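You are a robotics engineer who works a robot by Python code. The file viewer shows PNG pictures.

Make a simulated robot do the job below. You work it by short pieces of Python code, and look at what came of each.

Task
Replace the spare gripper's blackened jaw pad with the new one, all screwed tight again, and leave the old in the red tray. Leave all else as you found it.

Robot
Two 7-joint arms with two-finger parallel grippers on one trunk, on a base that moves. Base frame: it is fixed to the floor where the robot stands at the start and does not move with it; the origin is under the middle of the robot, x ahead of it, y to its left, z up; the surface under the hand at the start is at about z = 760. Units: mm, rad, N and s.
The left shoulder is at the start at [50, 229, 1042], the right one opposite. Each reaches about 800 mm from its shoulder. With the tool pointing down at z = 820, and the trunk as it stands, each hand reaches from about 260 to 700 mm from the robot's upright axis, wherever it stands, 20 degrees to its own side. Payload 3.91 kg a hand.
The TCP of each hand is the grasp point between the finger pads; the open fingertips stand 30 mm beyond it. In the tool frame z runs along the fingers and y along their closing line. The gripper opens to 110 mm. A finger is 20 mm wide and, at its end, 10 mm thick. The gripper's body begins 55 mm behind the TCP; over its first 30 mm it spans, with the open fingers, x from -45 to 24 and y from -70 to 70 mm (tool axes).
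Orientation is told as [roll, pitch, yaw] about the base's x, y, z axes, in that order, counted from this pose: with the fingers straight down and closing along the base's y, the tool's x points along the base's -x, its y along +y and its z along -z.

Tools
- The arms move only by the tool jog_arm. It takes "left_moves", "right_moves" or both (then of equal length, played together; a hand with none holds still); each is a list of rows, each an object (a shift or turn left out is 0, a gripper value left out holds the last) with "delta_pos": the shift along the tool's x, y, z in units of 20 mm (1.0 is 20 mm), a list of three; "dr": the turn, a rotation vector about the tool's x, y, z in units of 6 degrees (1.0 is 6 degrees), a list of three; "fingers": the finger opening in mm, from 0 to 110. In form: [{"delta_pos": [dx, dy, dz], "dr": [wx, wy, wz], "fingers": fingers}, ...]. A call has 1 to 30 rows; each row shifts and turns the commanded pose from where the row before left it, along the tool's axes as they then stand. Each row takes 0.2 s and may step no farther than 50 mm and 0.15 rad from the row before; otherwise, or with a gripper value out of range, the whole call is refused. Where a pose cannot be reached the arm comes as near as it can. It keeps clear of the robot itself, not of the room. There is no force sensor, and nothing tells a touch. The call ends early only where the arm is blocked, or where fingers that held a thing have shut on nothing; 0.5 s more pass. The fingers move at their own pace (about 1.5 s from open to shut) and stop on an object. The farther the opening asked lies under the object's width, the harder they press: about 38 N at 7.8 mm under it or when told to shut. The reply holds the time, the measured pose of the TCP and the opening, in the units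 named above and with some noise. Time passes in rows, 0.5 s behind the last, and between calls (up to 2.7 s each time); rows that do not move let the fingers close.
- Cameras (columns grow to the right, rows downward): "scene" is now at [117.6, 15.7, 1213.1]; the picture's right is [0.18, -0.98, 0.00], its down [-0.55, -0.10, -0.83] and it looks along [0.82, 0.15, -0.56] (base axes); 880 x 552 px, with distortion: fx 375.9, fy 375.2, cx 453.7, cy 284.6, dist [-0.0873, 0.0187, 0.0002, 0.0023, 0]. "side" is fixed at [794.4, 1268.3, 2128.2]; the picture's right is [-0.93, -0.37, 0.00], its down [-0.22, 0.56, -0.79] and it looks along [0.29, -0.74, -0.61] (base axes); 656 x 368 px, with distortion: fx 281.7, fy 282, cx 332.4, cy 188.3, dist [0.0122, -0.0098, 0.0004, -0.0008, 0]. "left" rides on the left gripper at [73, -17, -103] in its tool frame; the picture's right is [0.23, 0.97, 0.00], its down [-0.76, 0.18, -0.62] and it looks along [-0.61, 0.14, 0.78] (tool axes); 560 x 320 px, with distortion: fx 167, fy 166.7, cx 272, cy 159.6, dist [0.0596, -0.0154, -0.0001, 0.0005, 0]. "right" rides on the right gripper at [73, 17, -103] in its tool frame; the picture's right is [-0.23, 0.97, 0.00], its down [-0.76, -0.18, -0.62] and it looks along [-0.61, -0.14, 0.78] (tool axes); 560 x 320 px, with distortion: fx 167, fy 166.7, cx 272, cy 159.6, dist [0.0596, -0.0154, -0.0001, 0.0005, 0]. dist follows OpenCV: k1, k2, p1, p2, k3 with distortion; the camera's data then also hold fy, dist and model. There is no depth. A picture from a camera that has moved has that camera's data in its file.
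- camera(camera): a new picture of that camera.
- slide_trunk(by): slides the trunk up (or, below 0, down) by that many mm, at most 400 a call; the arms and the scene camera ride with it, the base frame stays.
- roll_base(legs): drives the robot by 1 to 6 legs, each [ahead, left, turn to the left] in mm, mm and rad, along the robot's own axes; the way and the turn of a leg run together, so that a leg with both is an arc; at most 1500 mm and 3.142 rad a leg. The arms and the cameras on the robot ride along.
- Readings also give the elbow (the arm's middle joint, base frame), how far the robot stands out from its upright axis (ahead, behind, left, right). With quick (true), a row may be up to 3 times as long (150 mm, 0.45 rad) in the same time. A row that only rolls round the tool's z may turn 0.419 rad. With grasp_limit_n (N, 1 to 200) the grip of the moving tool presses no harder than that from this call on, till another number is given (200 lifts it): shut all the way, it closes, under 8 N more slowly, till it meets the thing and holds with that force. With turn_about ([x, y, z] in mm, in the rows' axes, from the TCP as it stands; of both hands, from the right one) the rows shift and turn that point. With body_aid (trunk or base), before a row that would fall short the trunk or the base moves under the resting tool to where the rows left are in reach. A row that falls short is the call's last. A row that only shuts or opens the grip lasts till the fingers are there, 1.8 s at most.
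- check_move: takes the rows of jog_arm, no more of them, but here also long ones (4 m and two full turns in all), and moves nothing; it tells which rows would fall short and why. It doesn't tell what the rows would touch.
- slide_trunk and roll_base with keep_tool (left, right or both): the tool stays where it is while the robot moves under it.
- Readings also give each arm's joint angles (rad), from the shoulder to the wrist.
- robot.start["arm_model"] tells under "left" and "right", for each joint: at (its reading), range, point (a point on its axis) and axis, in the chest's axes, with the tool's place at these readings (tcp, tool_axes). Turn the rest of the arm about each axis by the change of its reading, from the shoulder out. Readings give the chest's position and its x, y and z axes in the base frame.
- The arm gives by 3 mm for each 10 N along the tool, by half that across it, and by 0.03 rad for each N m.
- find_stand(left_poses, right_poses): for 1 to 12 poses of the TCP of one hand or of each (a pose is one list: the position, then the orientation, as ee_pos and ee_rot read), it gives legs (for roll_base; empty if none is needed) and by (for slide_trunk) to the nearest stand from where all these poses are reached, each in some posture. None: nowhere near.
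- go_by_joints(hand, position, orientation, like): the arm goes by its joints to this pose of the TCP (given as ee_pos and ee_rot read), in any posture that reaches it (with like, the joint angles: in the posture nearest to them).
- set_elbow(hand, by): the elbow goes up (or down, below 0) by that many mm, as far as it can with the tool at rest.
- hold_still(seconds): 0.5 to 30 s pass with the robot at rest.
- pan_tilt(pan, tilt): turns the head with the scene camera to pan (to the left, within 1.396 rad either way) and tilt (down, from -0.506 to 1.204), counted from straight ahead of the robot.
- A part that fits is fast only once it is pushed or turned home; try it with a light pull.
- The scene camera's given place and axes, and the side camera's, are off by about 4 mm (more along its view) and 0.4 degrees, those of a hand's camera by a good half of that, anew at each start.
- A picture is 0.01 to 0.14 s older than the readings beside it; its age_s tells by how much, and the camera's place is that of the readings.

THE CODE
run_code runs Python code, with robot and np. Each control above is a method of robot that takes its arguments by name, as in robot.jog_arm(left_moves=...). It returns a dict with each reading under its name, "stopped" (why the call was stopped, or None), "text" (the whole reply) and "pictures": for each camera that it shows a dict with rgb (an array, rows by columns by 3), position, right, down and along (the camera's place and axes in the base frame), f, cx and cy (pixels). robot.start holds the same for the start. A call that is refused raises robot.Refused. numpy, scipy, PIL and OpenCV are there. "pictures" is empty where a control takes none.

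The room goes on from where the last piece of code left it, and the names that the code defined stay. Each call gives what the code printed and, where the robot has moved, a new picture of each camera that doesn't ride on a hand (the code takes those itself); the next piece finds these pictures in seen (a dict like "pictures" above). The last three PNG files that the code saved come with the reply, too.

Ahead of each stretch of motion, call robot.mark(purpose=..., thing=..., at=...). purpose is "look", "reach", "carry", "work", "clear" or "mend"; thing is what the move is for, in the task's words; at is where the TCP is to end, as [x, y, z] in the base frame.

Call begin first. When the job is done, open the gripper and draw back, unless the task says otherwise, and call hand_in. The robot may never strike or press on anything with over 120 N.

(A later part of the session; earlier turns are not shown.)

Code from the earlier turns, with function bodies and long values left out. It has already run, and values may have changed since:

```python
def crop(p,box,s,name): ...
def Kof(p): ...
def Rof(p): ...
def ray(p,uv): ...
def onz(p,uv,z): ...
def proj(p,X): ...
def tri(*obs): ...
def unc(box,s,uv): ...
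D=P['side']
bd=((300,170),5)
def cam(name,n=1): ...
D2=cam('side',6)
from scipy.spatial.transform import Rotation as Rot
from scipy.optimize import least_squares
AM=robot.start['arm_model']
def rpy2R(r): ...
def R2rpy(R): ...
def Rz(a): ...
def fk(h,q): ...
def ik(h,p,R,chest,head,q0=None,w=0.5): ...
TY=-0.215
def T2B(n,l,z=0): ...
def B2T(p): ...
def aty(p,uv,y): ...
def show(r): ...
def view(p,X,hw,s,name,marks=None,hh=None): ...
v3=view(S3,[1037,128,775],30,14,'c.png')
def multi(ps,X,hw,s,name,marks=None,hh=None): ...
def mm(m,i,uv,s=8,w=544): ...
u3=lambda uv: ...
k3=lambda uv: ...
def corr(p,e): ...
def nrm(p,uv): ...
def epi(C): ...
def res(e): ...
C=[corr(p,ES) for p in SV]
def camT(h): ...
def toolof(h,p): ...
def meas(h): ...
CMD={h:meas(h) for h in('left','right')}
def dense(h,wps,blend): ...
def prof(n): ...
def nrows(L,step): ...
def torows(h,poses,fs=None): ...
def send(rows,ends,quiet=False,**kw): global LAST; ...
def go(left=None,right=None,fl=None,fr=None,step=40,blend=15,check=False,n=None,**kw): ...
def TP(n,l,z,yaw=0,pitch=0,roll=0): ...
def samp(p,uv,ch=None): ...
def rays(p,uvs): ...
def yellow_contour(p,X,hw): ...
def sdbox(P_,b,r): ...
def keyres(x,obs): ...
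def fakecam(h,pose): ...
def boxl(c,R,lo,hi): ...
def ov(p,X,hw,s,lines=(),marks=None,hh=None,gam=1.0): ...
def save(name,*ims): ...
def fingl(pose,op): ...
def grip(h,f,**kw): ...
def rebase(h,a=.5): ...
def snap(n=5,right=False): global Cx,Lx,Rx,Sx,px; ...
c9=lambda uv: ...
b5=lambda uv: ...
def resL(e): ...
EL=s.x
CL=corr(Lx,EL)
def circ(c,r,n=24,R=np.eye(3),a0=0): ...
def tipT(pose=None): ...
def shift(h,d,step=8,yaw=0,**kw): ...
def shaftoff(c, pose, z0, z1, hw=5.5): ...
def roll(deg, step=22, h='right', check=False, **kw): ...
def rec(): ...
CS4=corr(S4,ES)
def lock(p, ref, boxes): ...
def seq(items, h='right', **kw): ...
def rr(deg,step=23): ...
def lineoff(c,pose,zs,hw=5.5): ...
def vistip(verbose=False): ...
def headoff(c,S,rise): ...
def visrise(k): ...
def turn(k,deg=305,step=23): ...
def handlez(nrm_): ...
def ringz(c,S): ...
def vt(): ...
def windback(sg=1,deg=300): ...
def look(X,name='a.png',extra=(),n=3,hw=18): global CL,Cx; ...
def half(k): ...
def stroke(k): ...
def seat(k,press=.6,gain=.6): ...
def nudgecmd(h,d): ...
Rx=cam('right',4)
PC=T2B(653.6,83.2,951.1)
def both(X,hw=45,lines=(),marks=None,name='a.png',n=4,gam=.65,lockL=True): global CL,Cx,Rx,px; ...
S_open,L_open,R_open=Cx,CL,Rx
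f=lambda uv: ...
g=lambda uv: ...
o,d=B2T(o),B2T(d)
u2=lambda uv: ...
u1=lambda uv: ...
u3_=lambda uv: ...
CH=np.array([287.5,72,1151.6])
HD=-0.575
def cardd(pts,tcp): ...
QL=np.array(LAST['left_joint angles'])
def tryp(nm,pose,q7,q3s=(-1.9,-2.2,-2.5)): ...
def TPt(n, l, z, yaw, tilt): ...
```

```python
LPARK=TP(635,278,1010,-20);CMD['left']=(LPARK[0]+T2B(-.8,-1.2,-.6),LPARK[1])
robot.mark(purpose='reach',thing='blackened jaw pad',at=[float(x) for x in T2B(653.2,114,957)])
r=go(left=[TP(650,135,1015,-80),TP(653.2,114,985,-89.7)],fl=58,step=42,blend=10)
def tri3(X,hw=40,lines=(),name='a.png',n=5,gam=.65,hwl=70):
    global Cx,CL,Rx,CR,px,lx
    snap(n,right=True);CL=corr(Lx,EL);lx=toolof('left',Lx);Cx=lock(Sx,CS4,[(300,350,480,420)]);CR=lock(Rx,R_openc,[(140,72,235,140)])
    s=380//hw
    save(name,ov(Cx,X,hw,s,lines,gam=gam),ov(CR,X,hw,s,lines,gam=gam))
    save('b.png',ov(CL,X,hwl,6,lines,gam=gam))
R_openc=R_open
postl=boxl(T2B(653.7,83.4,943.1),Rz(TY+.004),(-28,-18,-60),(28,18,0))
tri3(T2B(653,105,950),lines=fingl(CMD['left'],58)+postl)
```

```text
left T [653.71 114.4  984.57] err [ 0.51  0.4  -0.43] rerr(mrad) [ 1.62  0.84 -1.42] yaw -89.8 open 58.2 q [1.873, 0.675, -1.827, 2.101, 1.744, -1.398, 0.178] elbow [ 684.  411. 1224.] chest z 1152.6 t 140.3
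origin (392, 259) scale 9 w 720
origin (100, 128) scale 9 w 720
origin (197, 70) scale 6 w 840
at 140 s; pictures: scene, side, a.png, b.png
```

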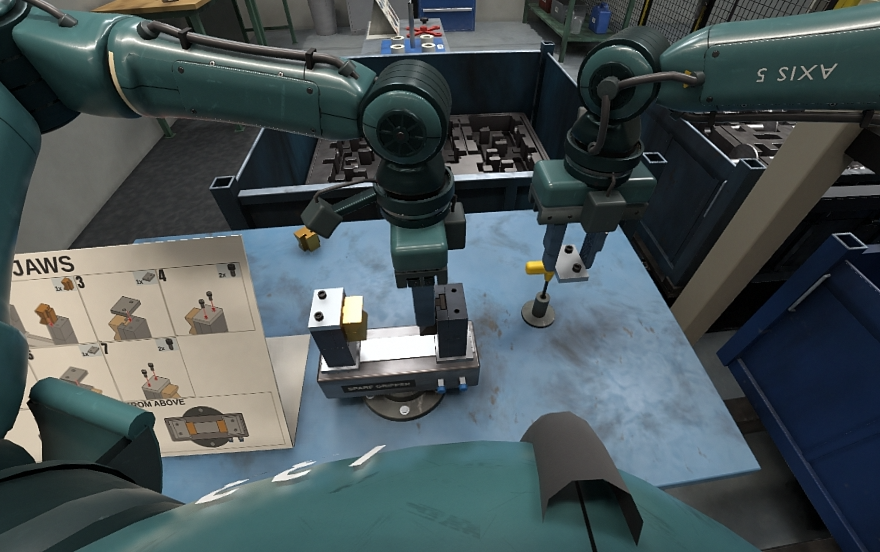

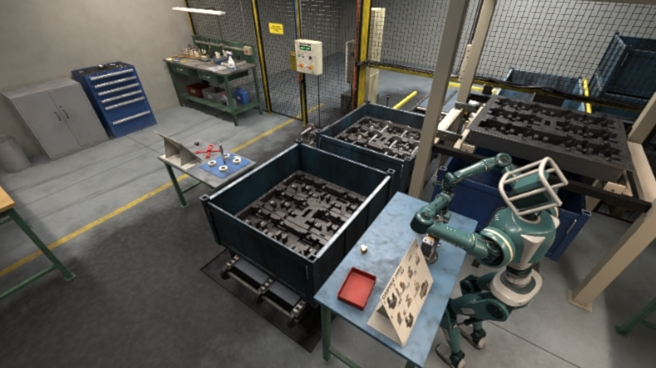

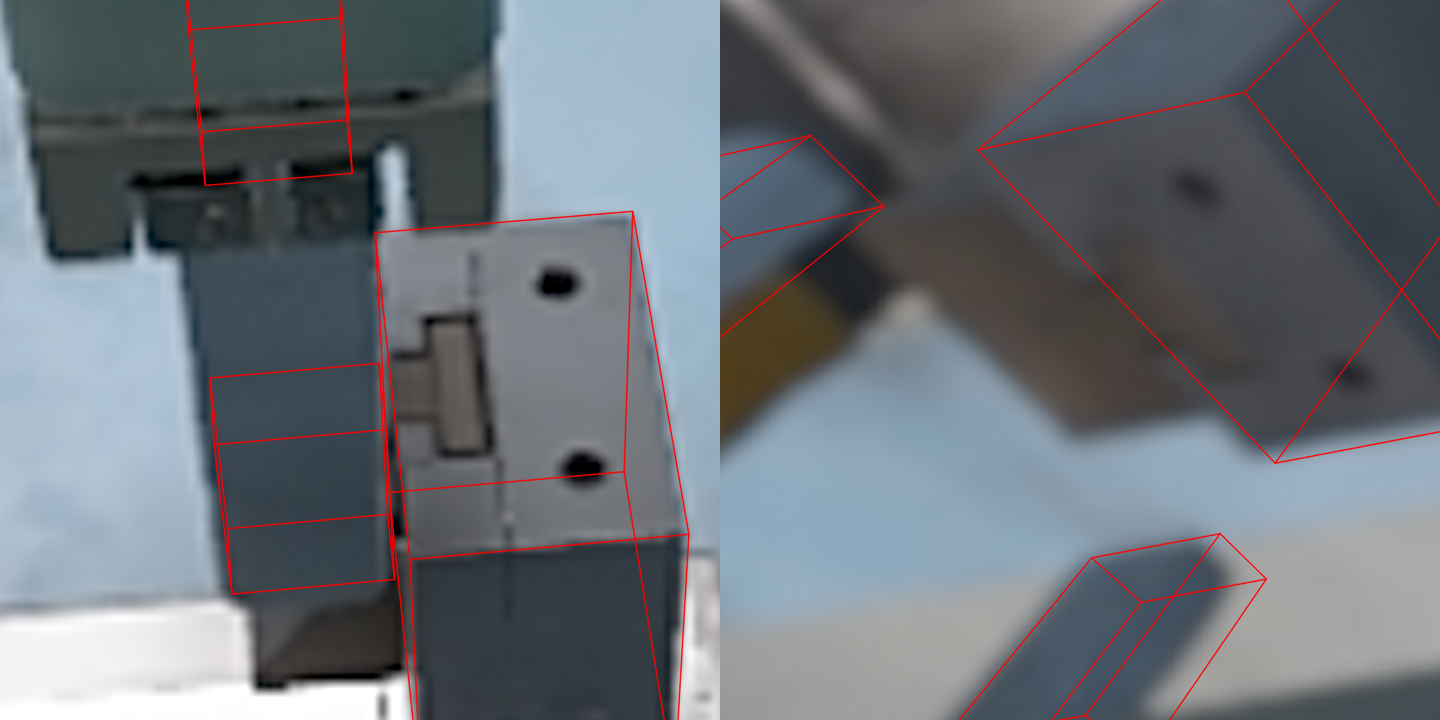

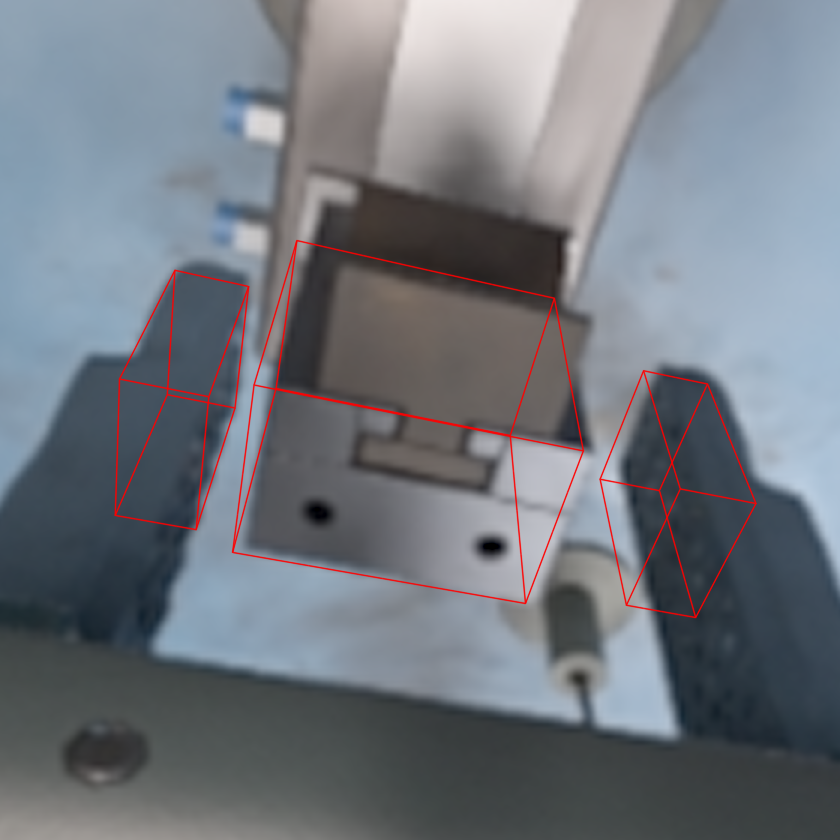

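```python
L_oldhover=Lx
r=go(left=[TP(654.3,114.3,958,-89.7)],step=12)
r=grip('left',0)
tri3(T2B(653,105,945),name='c.png');S_old0,L_old0,R_old0=Cx,Lx,CR
robot.mark(purpose='carry',thing='blackened jaw pad to the red tray',at=[float(x) for x in T2B(900,548,815)])
r=seq([((0,0,2),0),((0,0,3),0),((0,0,3),0)],h='left')
tri3(T2B(653,105,945))
```

```text
left T [654.6  114.61 957.31] err [ 0.3   0.31 -0.69] rerr(mrad) [-0.44  1.54  2.93] yaw -89.5 open 58.2 q [1.819, 0.67, -1.861, 2.1, 1.672, -1.358, 0.188] elbow [ 688.  411. 1211.] chest z 1152.6 t 141.6
left T [654.69 114.53 957.1 ] err [ 0.39  0.23 -0.9 ] rerr(mrad) [-0.42  1.76  2.9 ] yaw -89.5 open 39.4 q [1.817, 0.67, -1.862, 2.1, 1.672, -1.358, 0.188] elbow [ 688.  411. 1211.] chest z 1152.6 t 142.6
origin (392, 261) scale 9 w 720
origin (103, 125) scale 9 w 720
origin (195, 84) scale 6 w 840
left T [655.4  114.27 966.83] err [ 1.1  -0.03  0.83] rerr(mrad) [0.79 0.46 2.64] yaw -89.5 open 39.4 q [1.833, 0.674, -1.847, 2.1, 1.695, -1.375, 0.183] elbow [ 687.  407. 1213.] chest z 1152.6 t 143.7
origin (392, 261) scale 9 w 720
origin (103, 125) scale 9 w 720
origin (195, 77) scale 6 w 840
at 144 s; pictures: scene, side, c.png, a.png, b.png
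```

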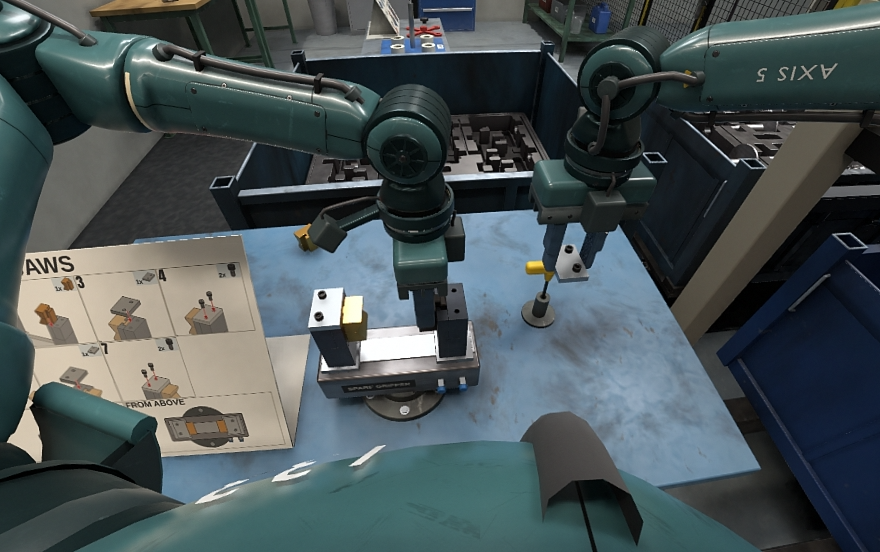

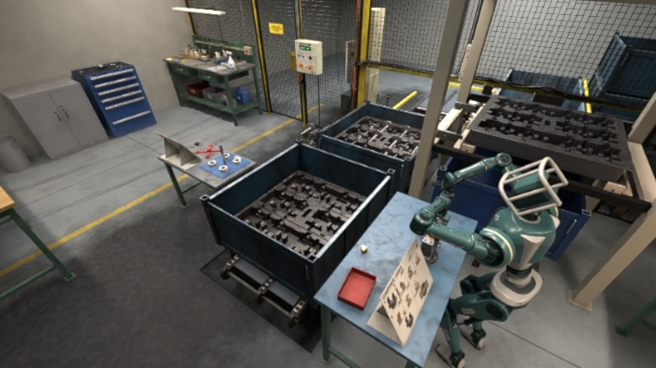

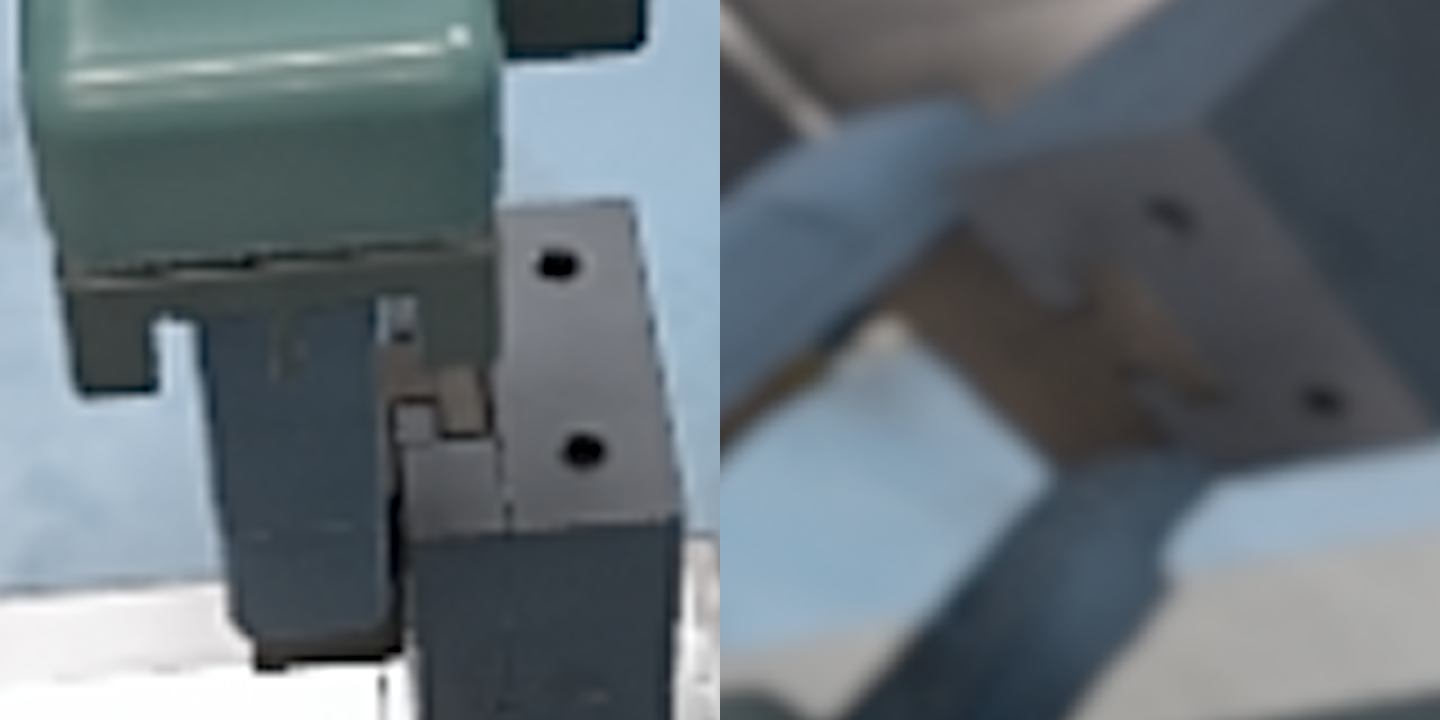

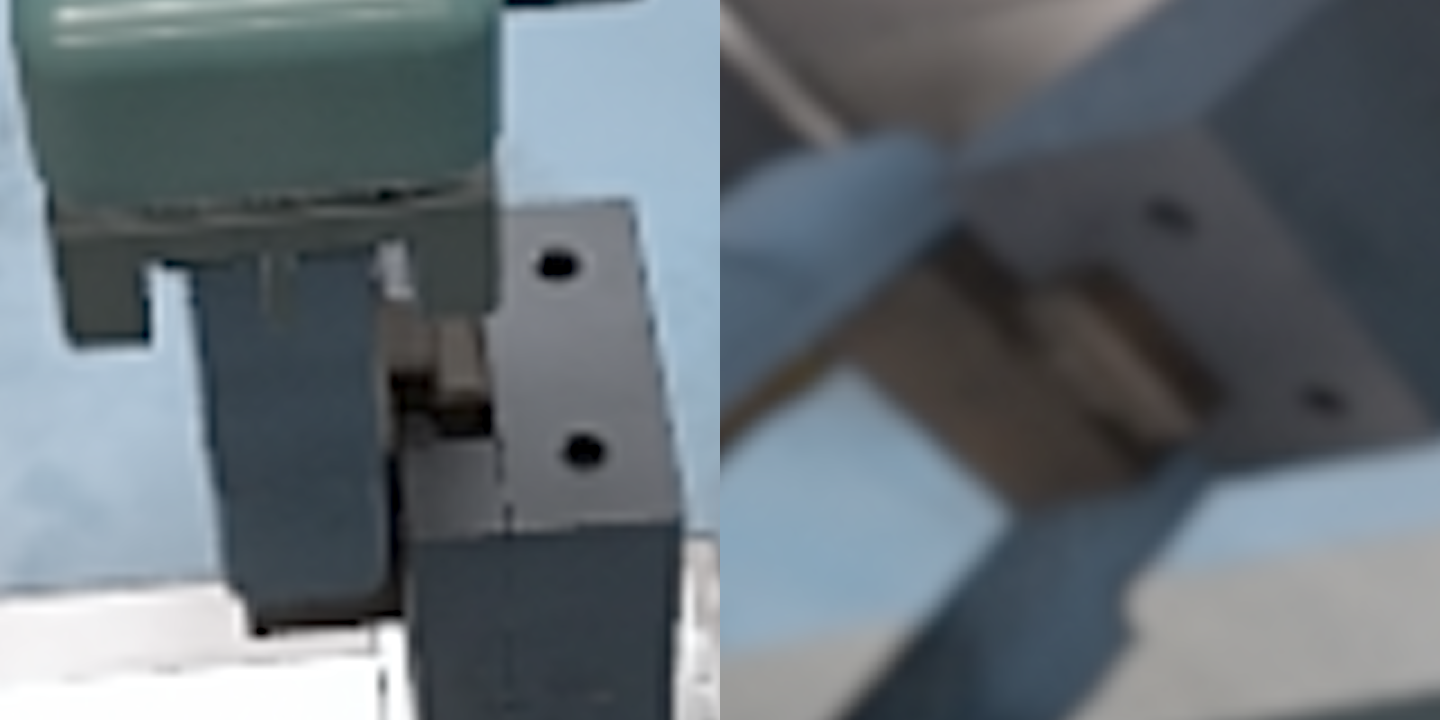

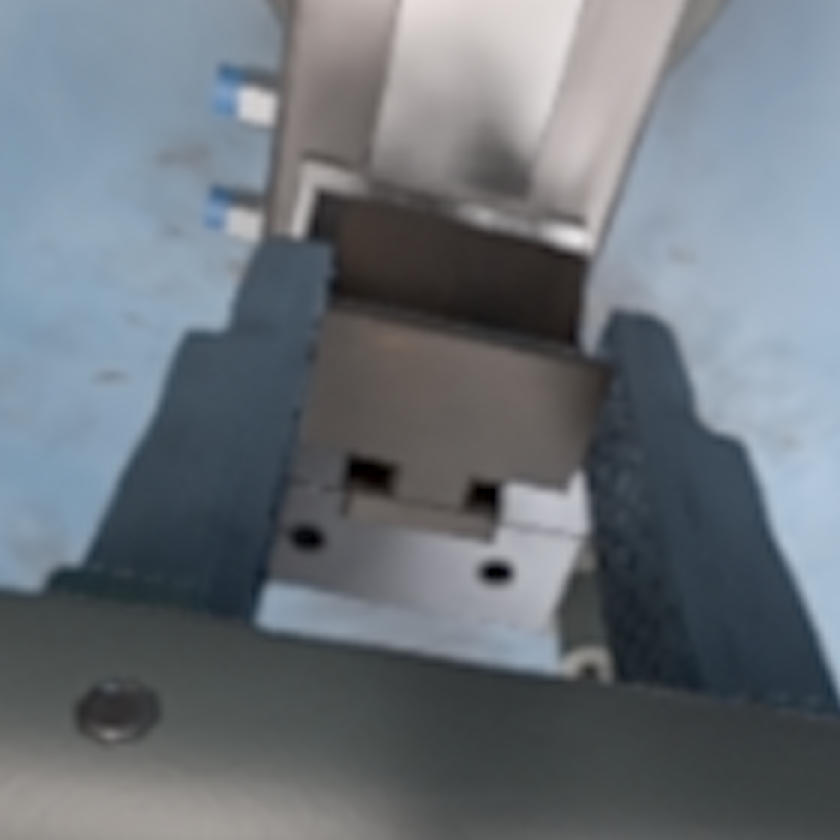

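```python
OLDCMD=CMD['left']
r=go(left=[TP(654.3,114.3,1006,-89.7)],step=11)
tri3(T2B(653,105,955),name='c.png');S_old1,L_old1,R_old1=Cx,Lx,CR
w=[TP(665,114.3,1020,-90),TP(850,200,1020,-90),TP(900,420,985,-88),TP(900,548,945,-83),TP(900,548,915,-83)]
go(left=w,step=45,blend=20,check=True)
if r['left_opening']>38 and not r['stopped']:
    r=go(left=w,step=45,blend=20)
    def armclear(r):
        q=np.array(r['left_joint angles']);ch=np.array(r['chest position']);pts=fk('left',q)[2]@Rz(HD).T+ch;return cardd(pts,np.array(r['left_ee_pos']))
    print(armclear(r))
    Lx=cam('left',3);crop(Lx,(0,0,560,320),2.4,'a.png')
```

```text
left T [ 656.01  115.1  1005.77] err [ 1.71  0.8  -0.23] rerr(mrad) [1.2  2.36 1.97] yaw -89.6 open 39.4 q [1.913, 0.679, -1.799, 2.086, 1.799, -1.435, 0.159] elbow [ 681.  414. 1230.] chest z 1151.7 t 145.2
origin (392, 256) scale 9 w 720
origin (98, 131) scale 9 w 720
origin (195, 62) scale 6 w 840
16 every row is in reach
left T [900.74 548.92 914.61] err [ 0.74  0.92 -0.39] rerr(mrad) [ 4.08  3.87 -0.6 ] yaw -83.0 open 39.4 q [1.649, 1.243, -1.874, 0.993, 1.716, -1.396, -1.353] elbow [ 605.  556. 1154.] chest z 1151.9 t 148.9
[(166, 1.0), (111, 0.42), (193, 0.42)]
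at 149 s; pictures: scene, side, c.png, b.png, a.png
```

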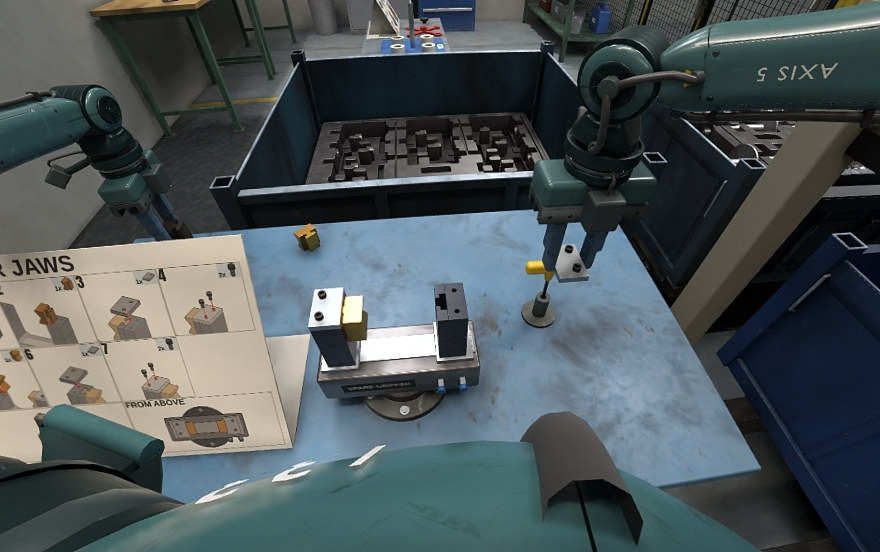

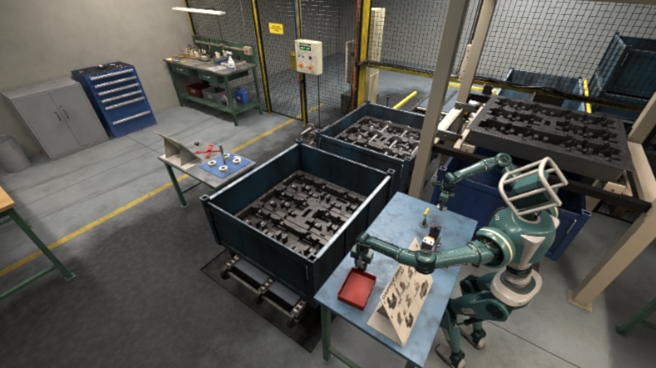

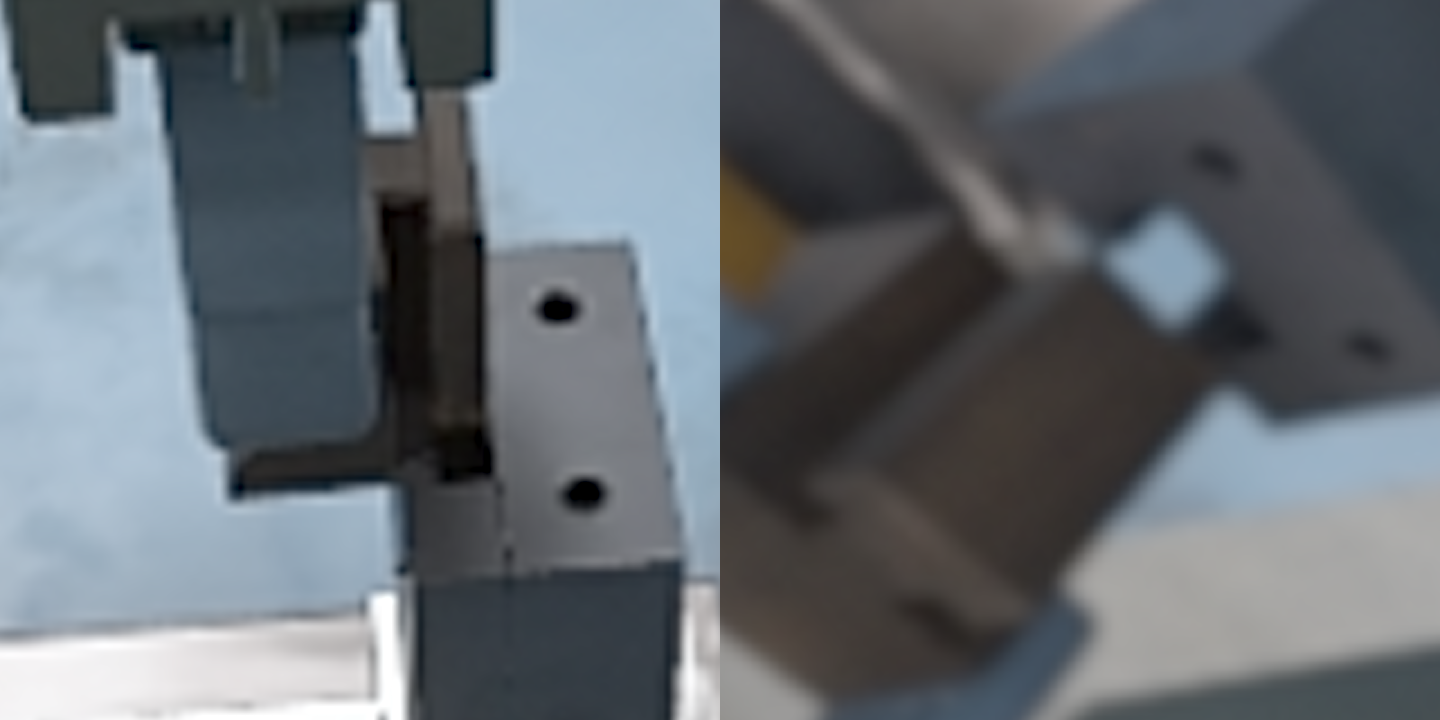

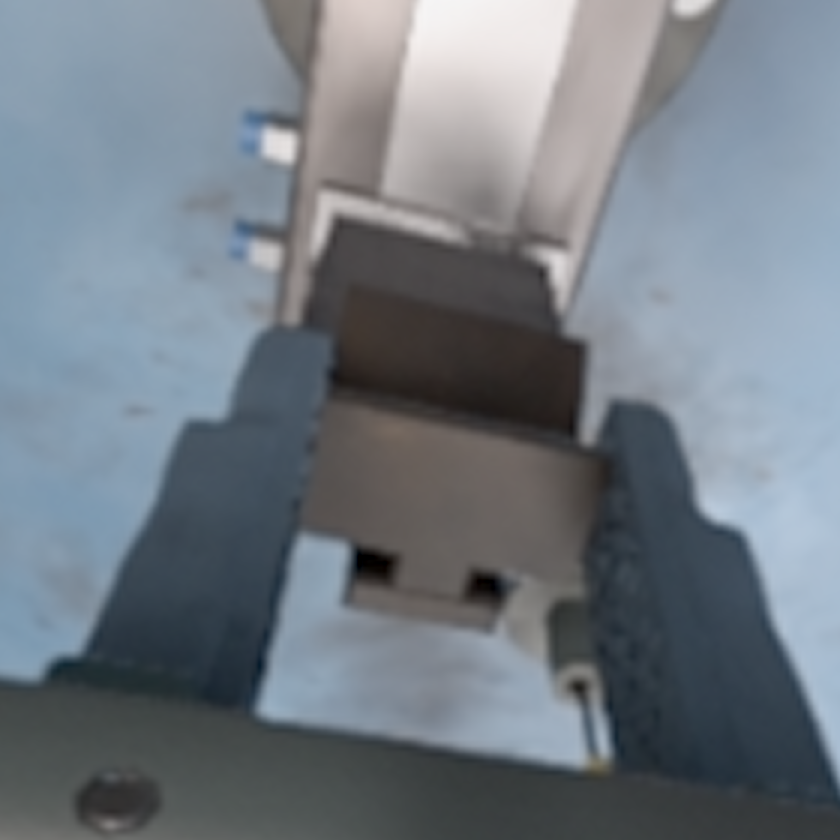

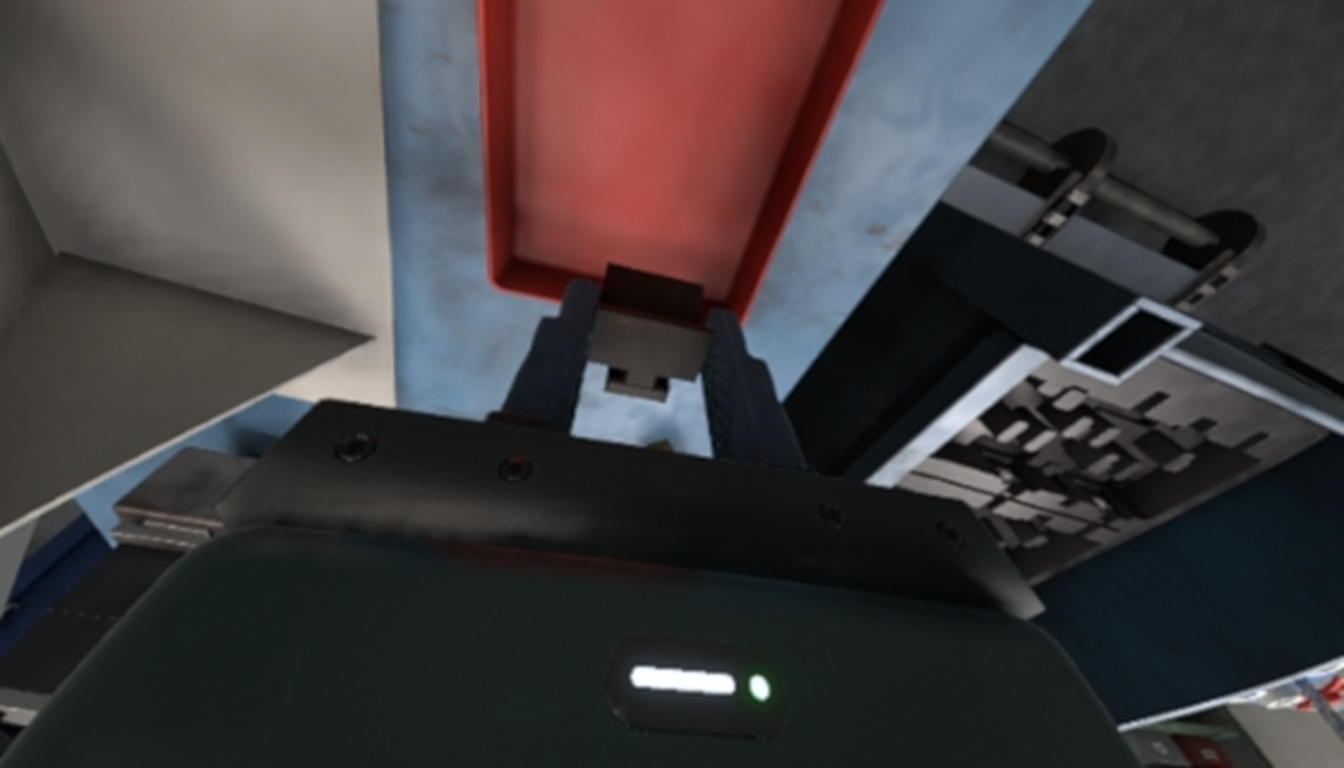

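```python
CL=corr(Lx,EL);uu=lambda uv:unc((0,0),2.4,uv)
print('rim',[B2T(onz(CL,uu(u),790)).round() for u in[(490,285),(478,0),(745,322),(885,0)]])
print('floor',[B2T(onz(CL,uu(u),761)).round() for u in[(513,260),(517,0),(728,303),(842,0)]])
X,e=tri((CL,uu((490,285))),(D2,unc((309,230),12,(810,556))));print(B2T(X),e)
S_empty=lock(cam('scene',6),CS4,[(300,350,480,420)]);R_empty=lock(cam('right',6),R_openc,[(140,72,235,140)])
r=robot.set_elbow(hand='left',by=55);print(r['text']);print(armclear(r))
```

```text
rim [array([821., 489., 790.]), array([805., 612., 790.]), array([976., 520., 790.]), array([958., 668., 790.])]
floor [array([826., 495., 761.]), array([812., 617., 761.]), array([971., 516., 761.]), array([950., 667., 761.])]
[826.82 502.62 815.24] [np.float64(0.8660424741727204), np.float64(0.8660424741728278)]
time_s: 150.1
left_ee_pos: [997.6, 344.5, 915.0]
left_ee_rot: [-0.001, 0.002, -1.659]
left_opening: 39.4
left_joint angles: [2.019, 1.14, -2.541, 0.991, 2.049, -1.229, -1.408]
left_elbow: [716.0, 398.5, 1196.3]
right_ee_pos: [646.7, -202.0, 1001.6]
right_ee_rot: [0.002, -0.002, 2.923]
right_opening: 35.0
right_joint angles: [2.009, 0.281, -2.004, 1.634, -1.15, 1.272, 0.84]
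right_elbow: [402.7, -353.3, 1272.6]
trunk travel left (down, up): [-372.0, 131.0]
robot x, y, heading: [286.1, 70.5, -0.576]
stands out: [550.0, 295.0, 696.0, 363.0]
chest position: [286.8, 72.3, 1151.8]
chest axes: [[0.8395, -0.5433, -0.0004], [0.5433, 0.8395, -0.0001], [0.0004, -0.0001, 1.0]]
head pan, tilt: [0.248, 0.852]
[(196, 1.0), (136, 0.46), (194, 0.42)]
at 150 s; pictures: scene, side
```

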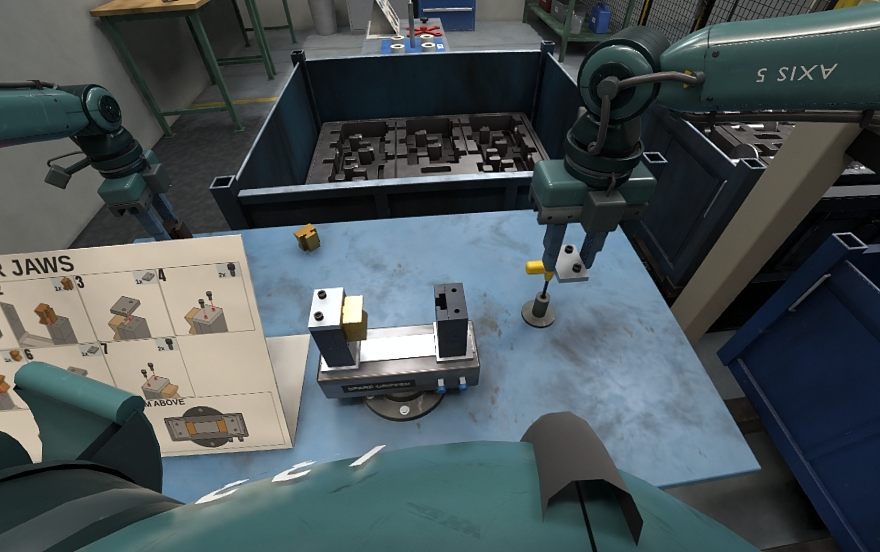

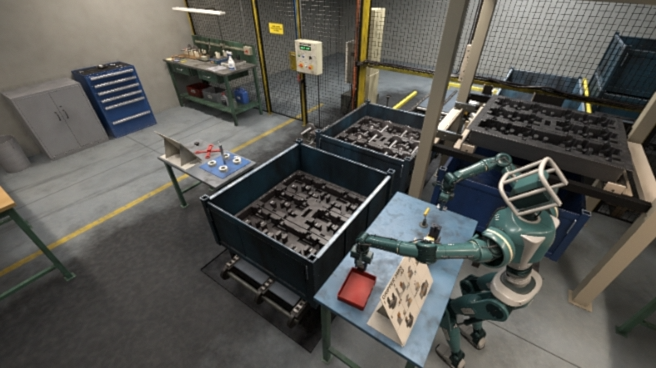

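```python
go(left=[TP(905,556,845,-83),TP(905,556,815,-83)],step=25,check=True)
r=go(left=[TP(905,556,838,-83)],step=25);c=armclear(r);print(c)
if c[1][0]>80 and not r['stopped']:
    r=go(left=[TP(905,556,814.5,-83)],step=9);print(armclear(r))
Lx=cam('left',3);crop(Lx,(0,0,560,320),2.4,'a.png')
```

```text
6 every row is in reach
left T [904.34 556.34 837.82] err [-0.66  0.34 -0.18] rerr(mrad) [ 4.09  3.76 -2.16] yaw -83.1 open 39.4 q [1.618, 1.11, -2.25, 0.831, 2.044, -1.136, -1.48] elbow [ 634.  528. 1145.] chest z 1151.7 t 151.6
[(144, 1.0), (81, 0.42), (198, 0.0)]
left T [906.82 557.   815.83] err [1.82 1.   1.33] rerr(mrad) [3.7  0.34 0.89] yaw -82.9 open 39.4 q [1.496, 1.094, -2.128, 0.78, 2.014, -1.122, -1.492] elbow [ 633.  526. 1130.] chest z 1151.5 t 152.8
[(128, 1.0), (64, 0.38), (199, 0.0)]
at 153 s; pictures: scene, side, a.png
```

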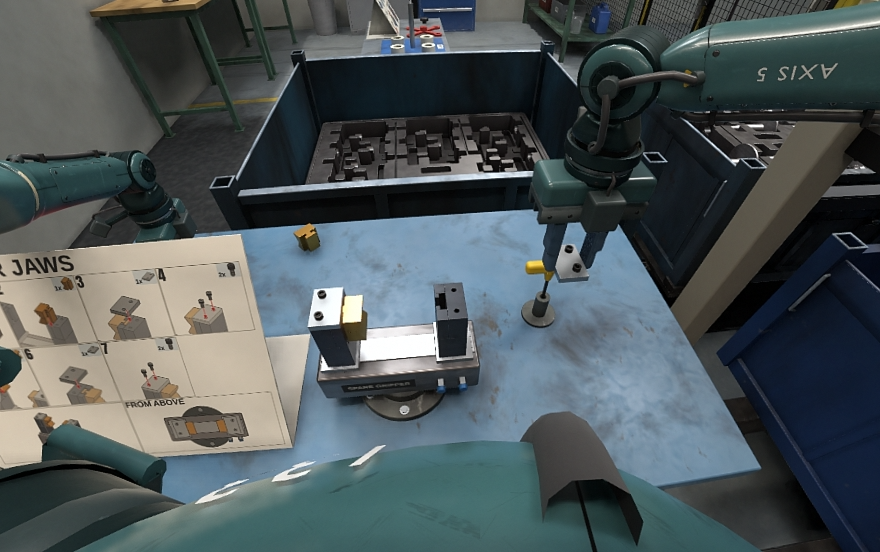

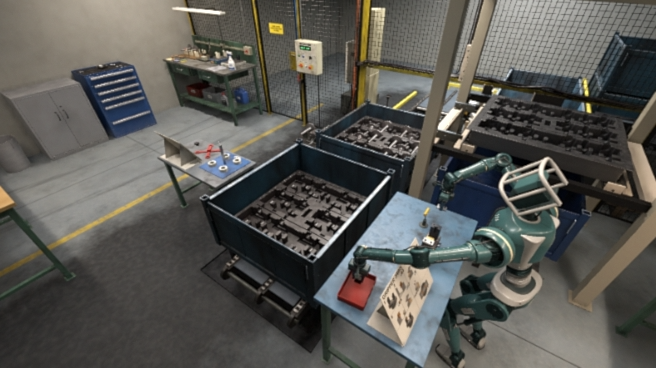

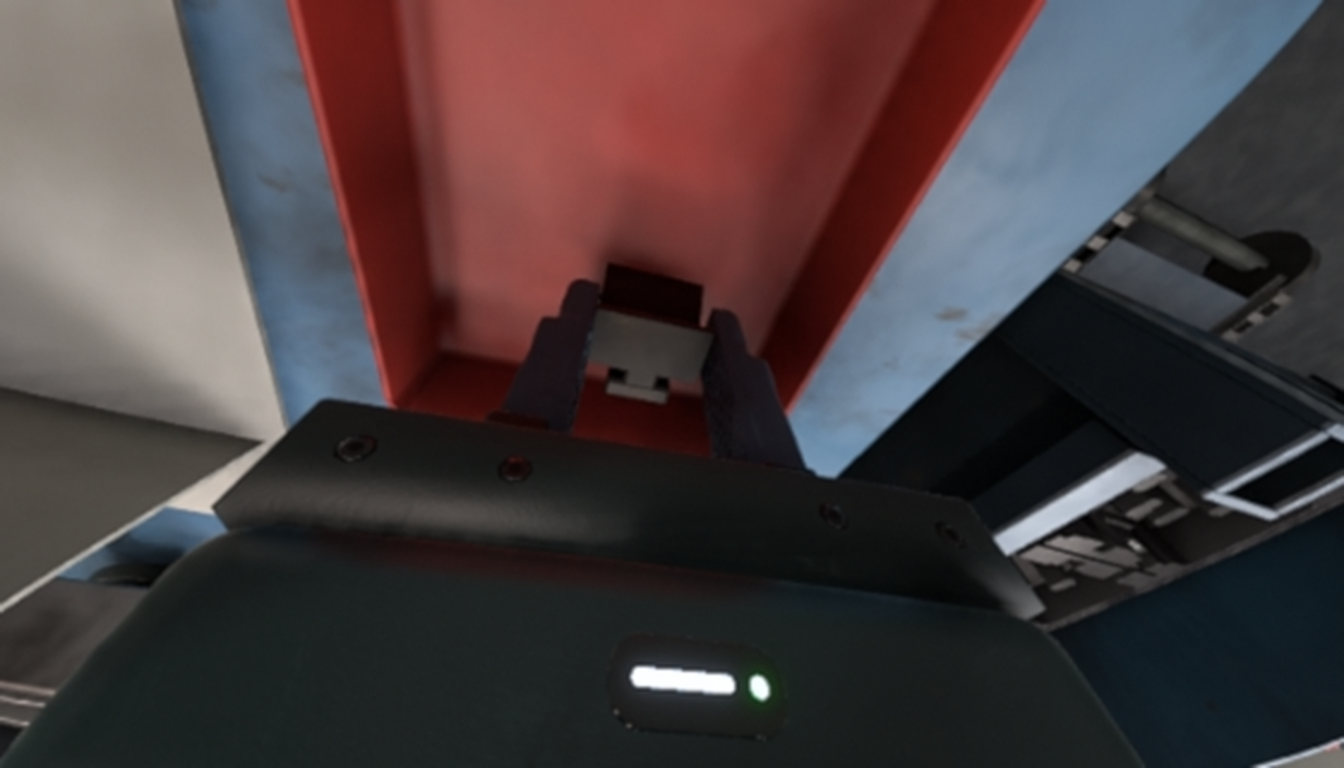

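```python
robot.mark(purpose='clear',thing='blackened jaw pad in the red tray',at=[float(x) for x in T2B(905,556,875)])
r=grip('left',62,quiet=True)
TILT=20
def padgrasp(n,l,ztop,vdir,up=0):
    # n,l: middle of the back face of the pad's body; vdir: where the V faces (deg)
    v=np.array([np.cos(np.radians(vdir)),np.sin(np.radians(vdir))])
    return TPt(n+8.9*v[0],l+8.9*v[1],ztop+11.3+up,vdir-180,-TILT)
robot.mark(purpose='reach',thing='new jaw pad',at=[float(x) for x in padgrasp(978.8,343,797,45)[0]])
w=[TP(905,556,880,-83),TPt(960,400,895,-125,-16),padgrasp(978.8,343,797,45,50)]
go(left=w,step=40,blend=12,check=True)
r=go(left=w,step=40,blend=12);print(armclear(r))
def padl(n,l,z,vdir,R=None):
    o=T2B(n,l,z);R=Rz(TY+np.radians(vdir)) if R is None else R
    top=[(22,-20),(22,20),(0,20),(0,5),(-6,5),(-6,11.5),(-12,11.5),(-12,-11.5),(-6,-11.5),(-6,-5),(0,-5),(0,-20)]
    V=[o+R@[a,b,0] for a,b in top];L=[(V[i],V[(i+1)%12]) for i in range(12)]
    return L+[(V[i],V[i]+R@[0,0,-40]) for i in(0,1,6,7)]+[(V[i]+R@[0,0,-40],V[j]+R@[0,0,-40]) for i,j in((0,1),(6,7))]
Lx=cam('left',5);CL=corr(Lx,EL);lx=toolof('left',Lx);Cx=lock(cam('scene',4),CS4,[(300,350,480,420)])
X=T2B(985,350,800);ln=padl(978.8,343,797,45)
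save('a.png',ov(CL,X,62,7,ln+fingl(lx,62),gam=.7),ov(Cx,X+[0,0,15],32,10,ln+fingl(CMD['left'],62),gam=.7))
```

```text
12 every row is in reach
left T [986.75 349.71 857.09] err [ 1.65  0.42 -1.21] rerr(mrad) [ 0.14 -2.45 -2.15] yaw -135.1 open 62.5 q [1.609, 0.728, -2.128, 0.96, 1.541, -1.091, -1.679] elbow [ 691.  424. 1150.] chest z 1151.2 t 156.6
[(126, 1.0), (106, 0.25), (233, 0.0)]
origin (202, 77) scale 7 w 868
origin (270, 191) scale 10 w 640
at 157 s; pictures: scene, side, a.png
```

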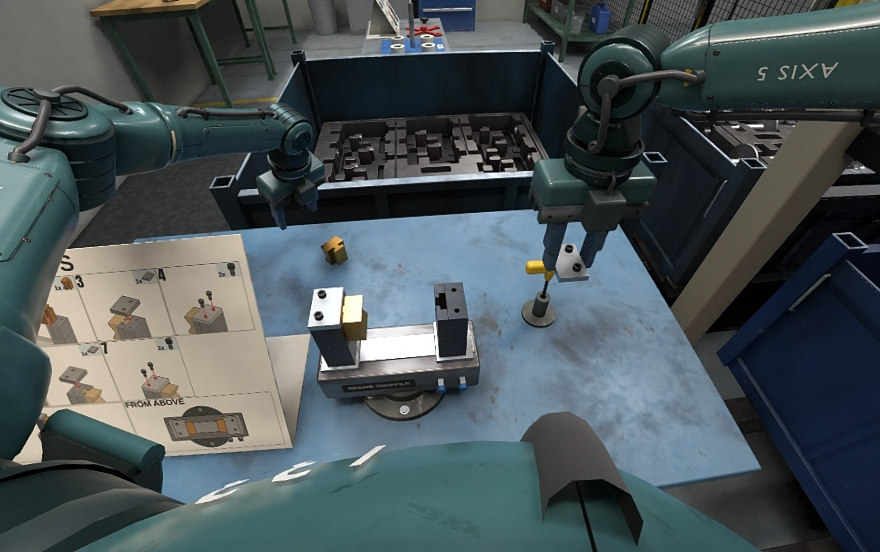

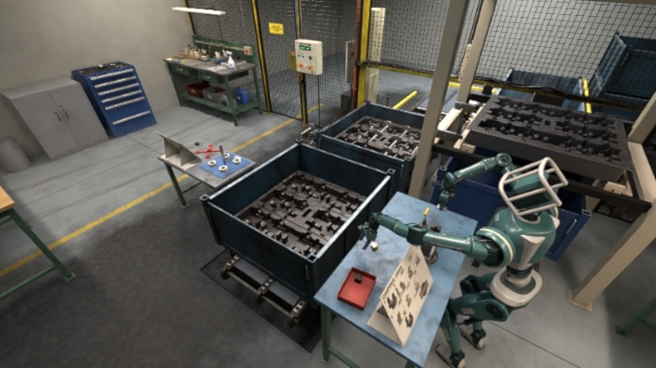

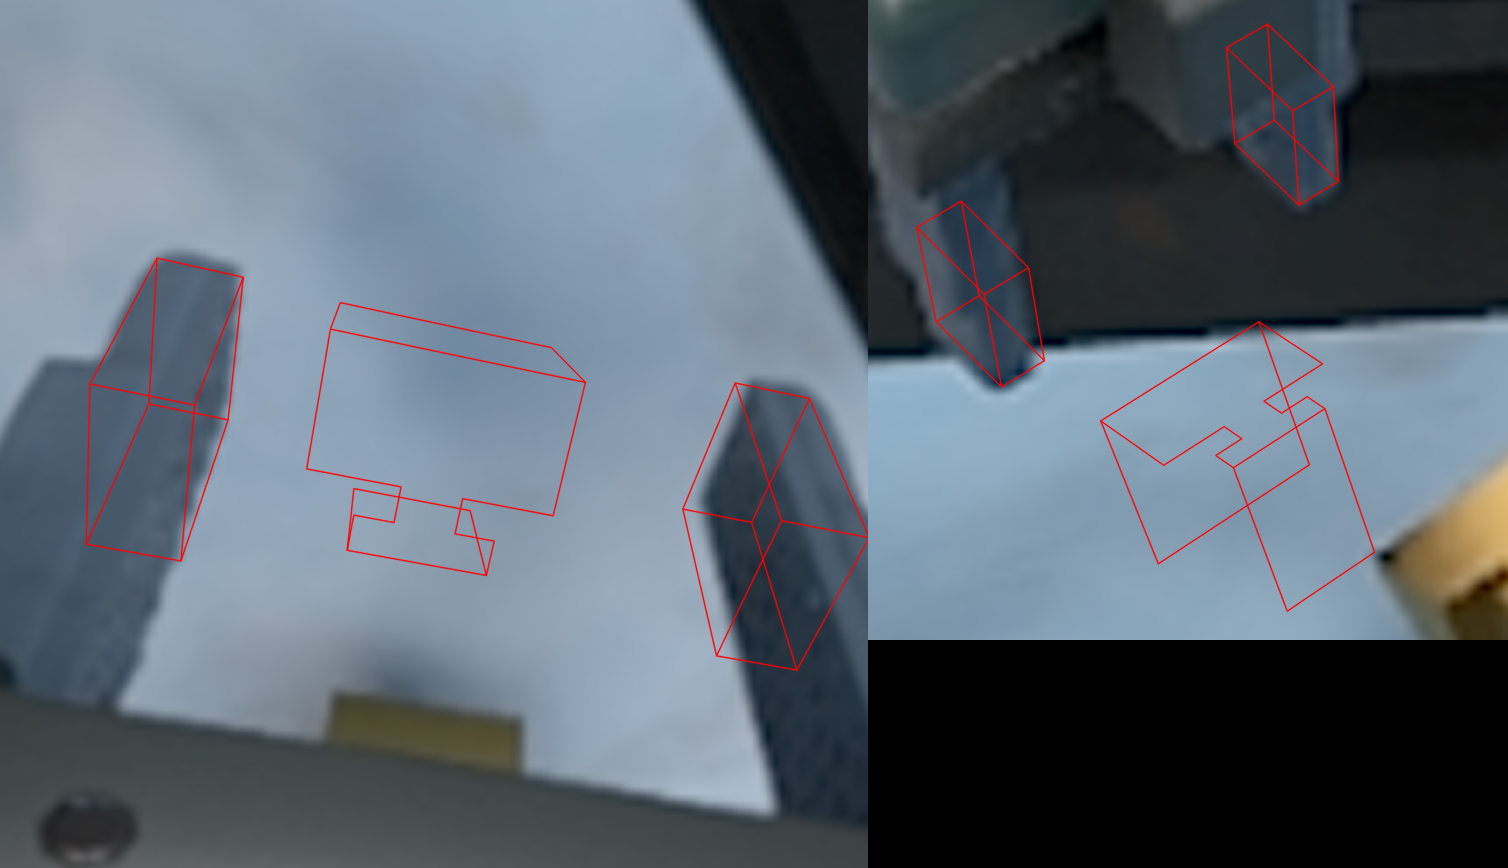

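```python
Lx=cam('left',5);CL=corr(Lx,EL);lx=toolof('left',Lx);Cn=lock(cam('scene',6),CS4,[(300,350,480,420)]);Dn=cam('side',5)
X=onz(Cn,(334,250),778);print(B2T(X))
save('a.png',ov(Cx,X,20,18,gam=.8),ov(Cn,X,20,18,gam=.8))
crop(Lx,(0,0,560,320),2.4,'b.png')
save('c.png',ov(D2,[900,200,800],75,5),ov(Dn,[900,200,800],75,5))
```

```text
[938.68 288.13 778.  ]
origin (314, 230) scale 18 w 720
origin (314, 230) scale 18 w 720
origin (308, 188) scale 5 w 750
origin (308, 188) scale 5 w 750
at 157 s; pictures: a.png, b.png, c.png
```

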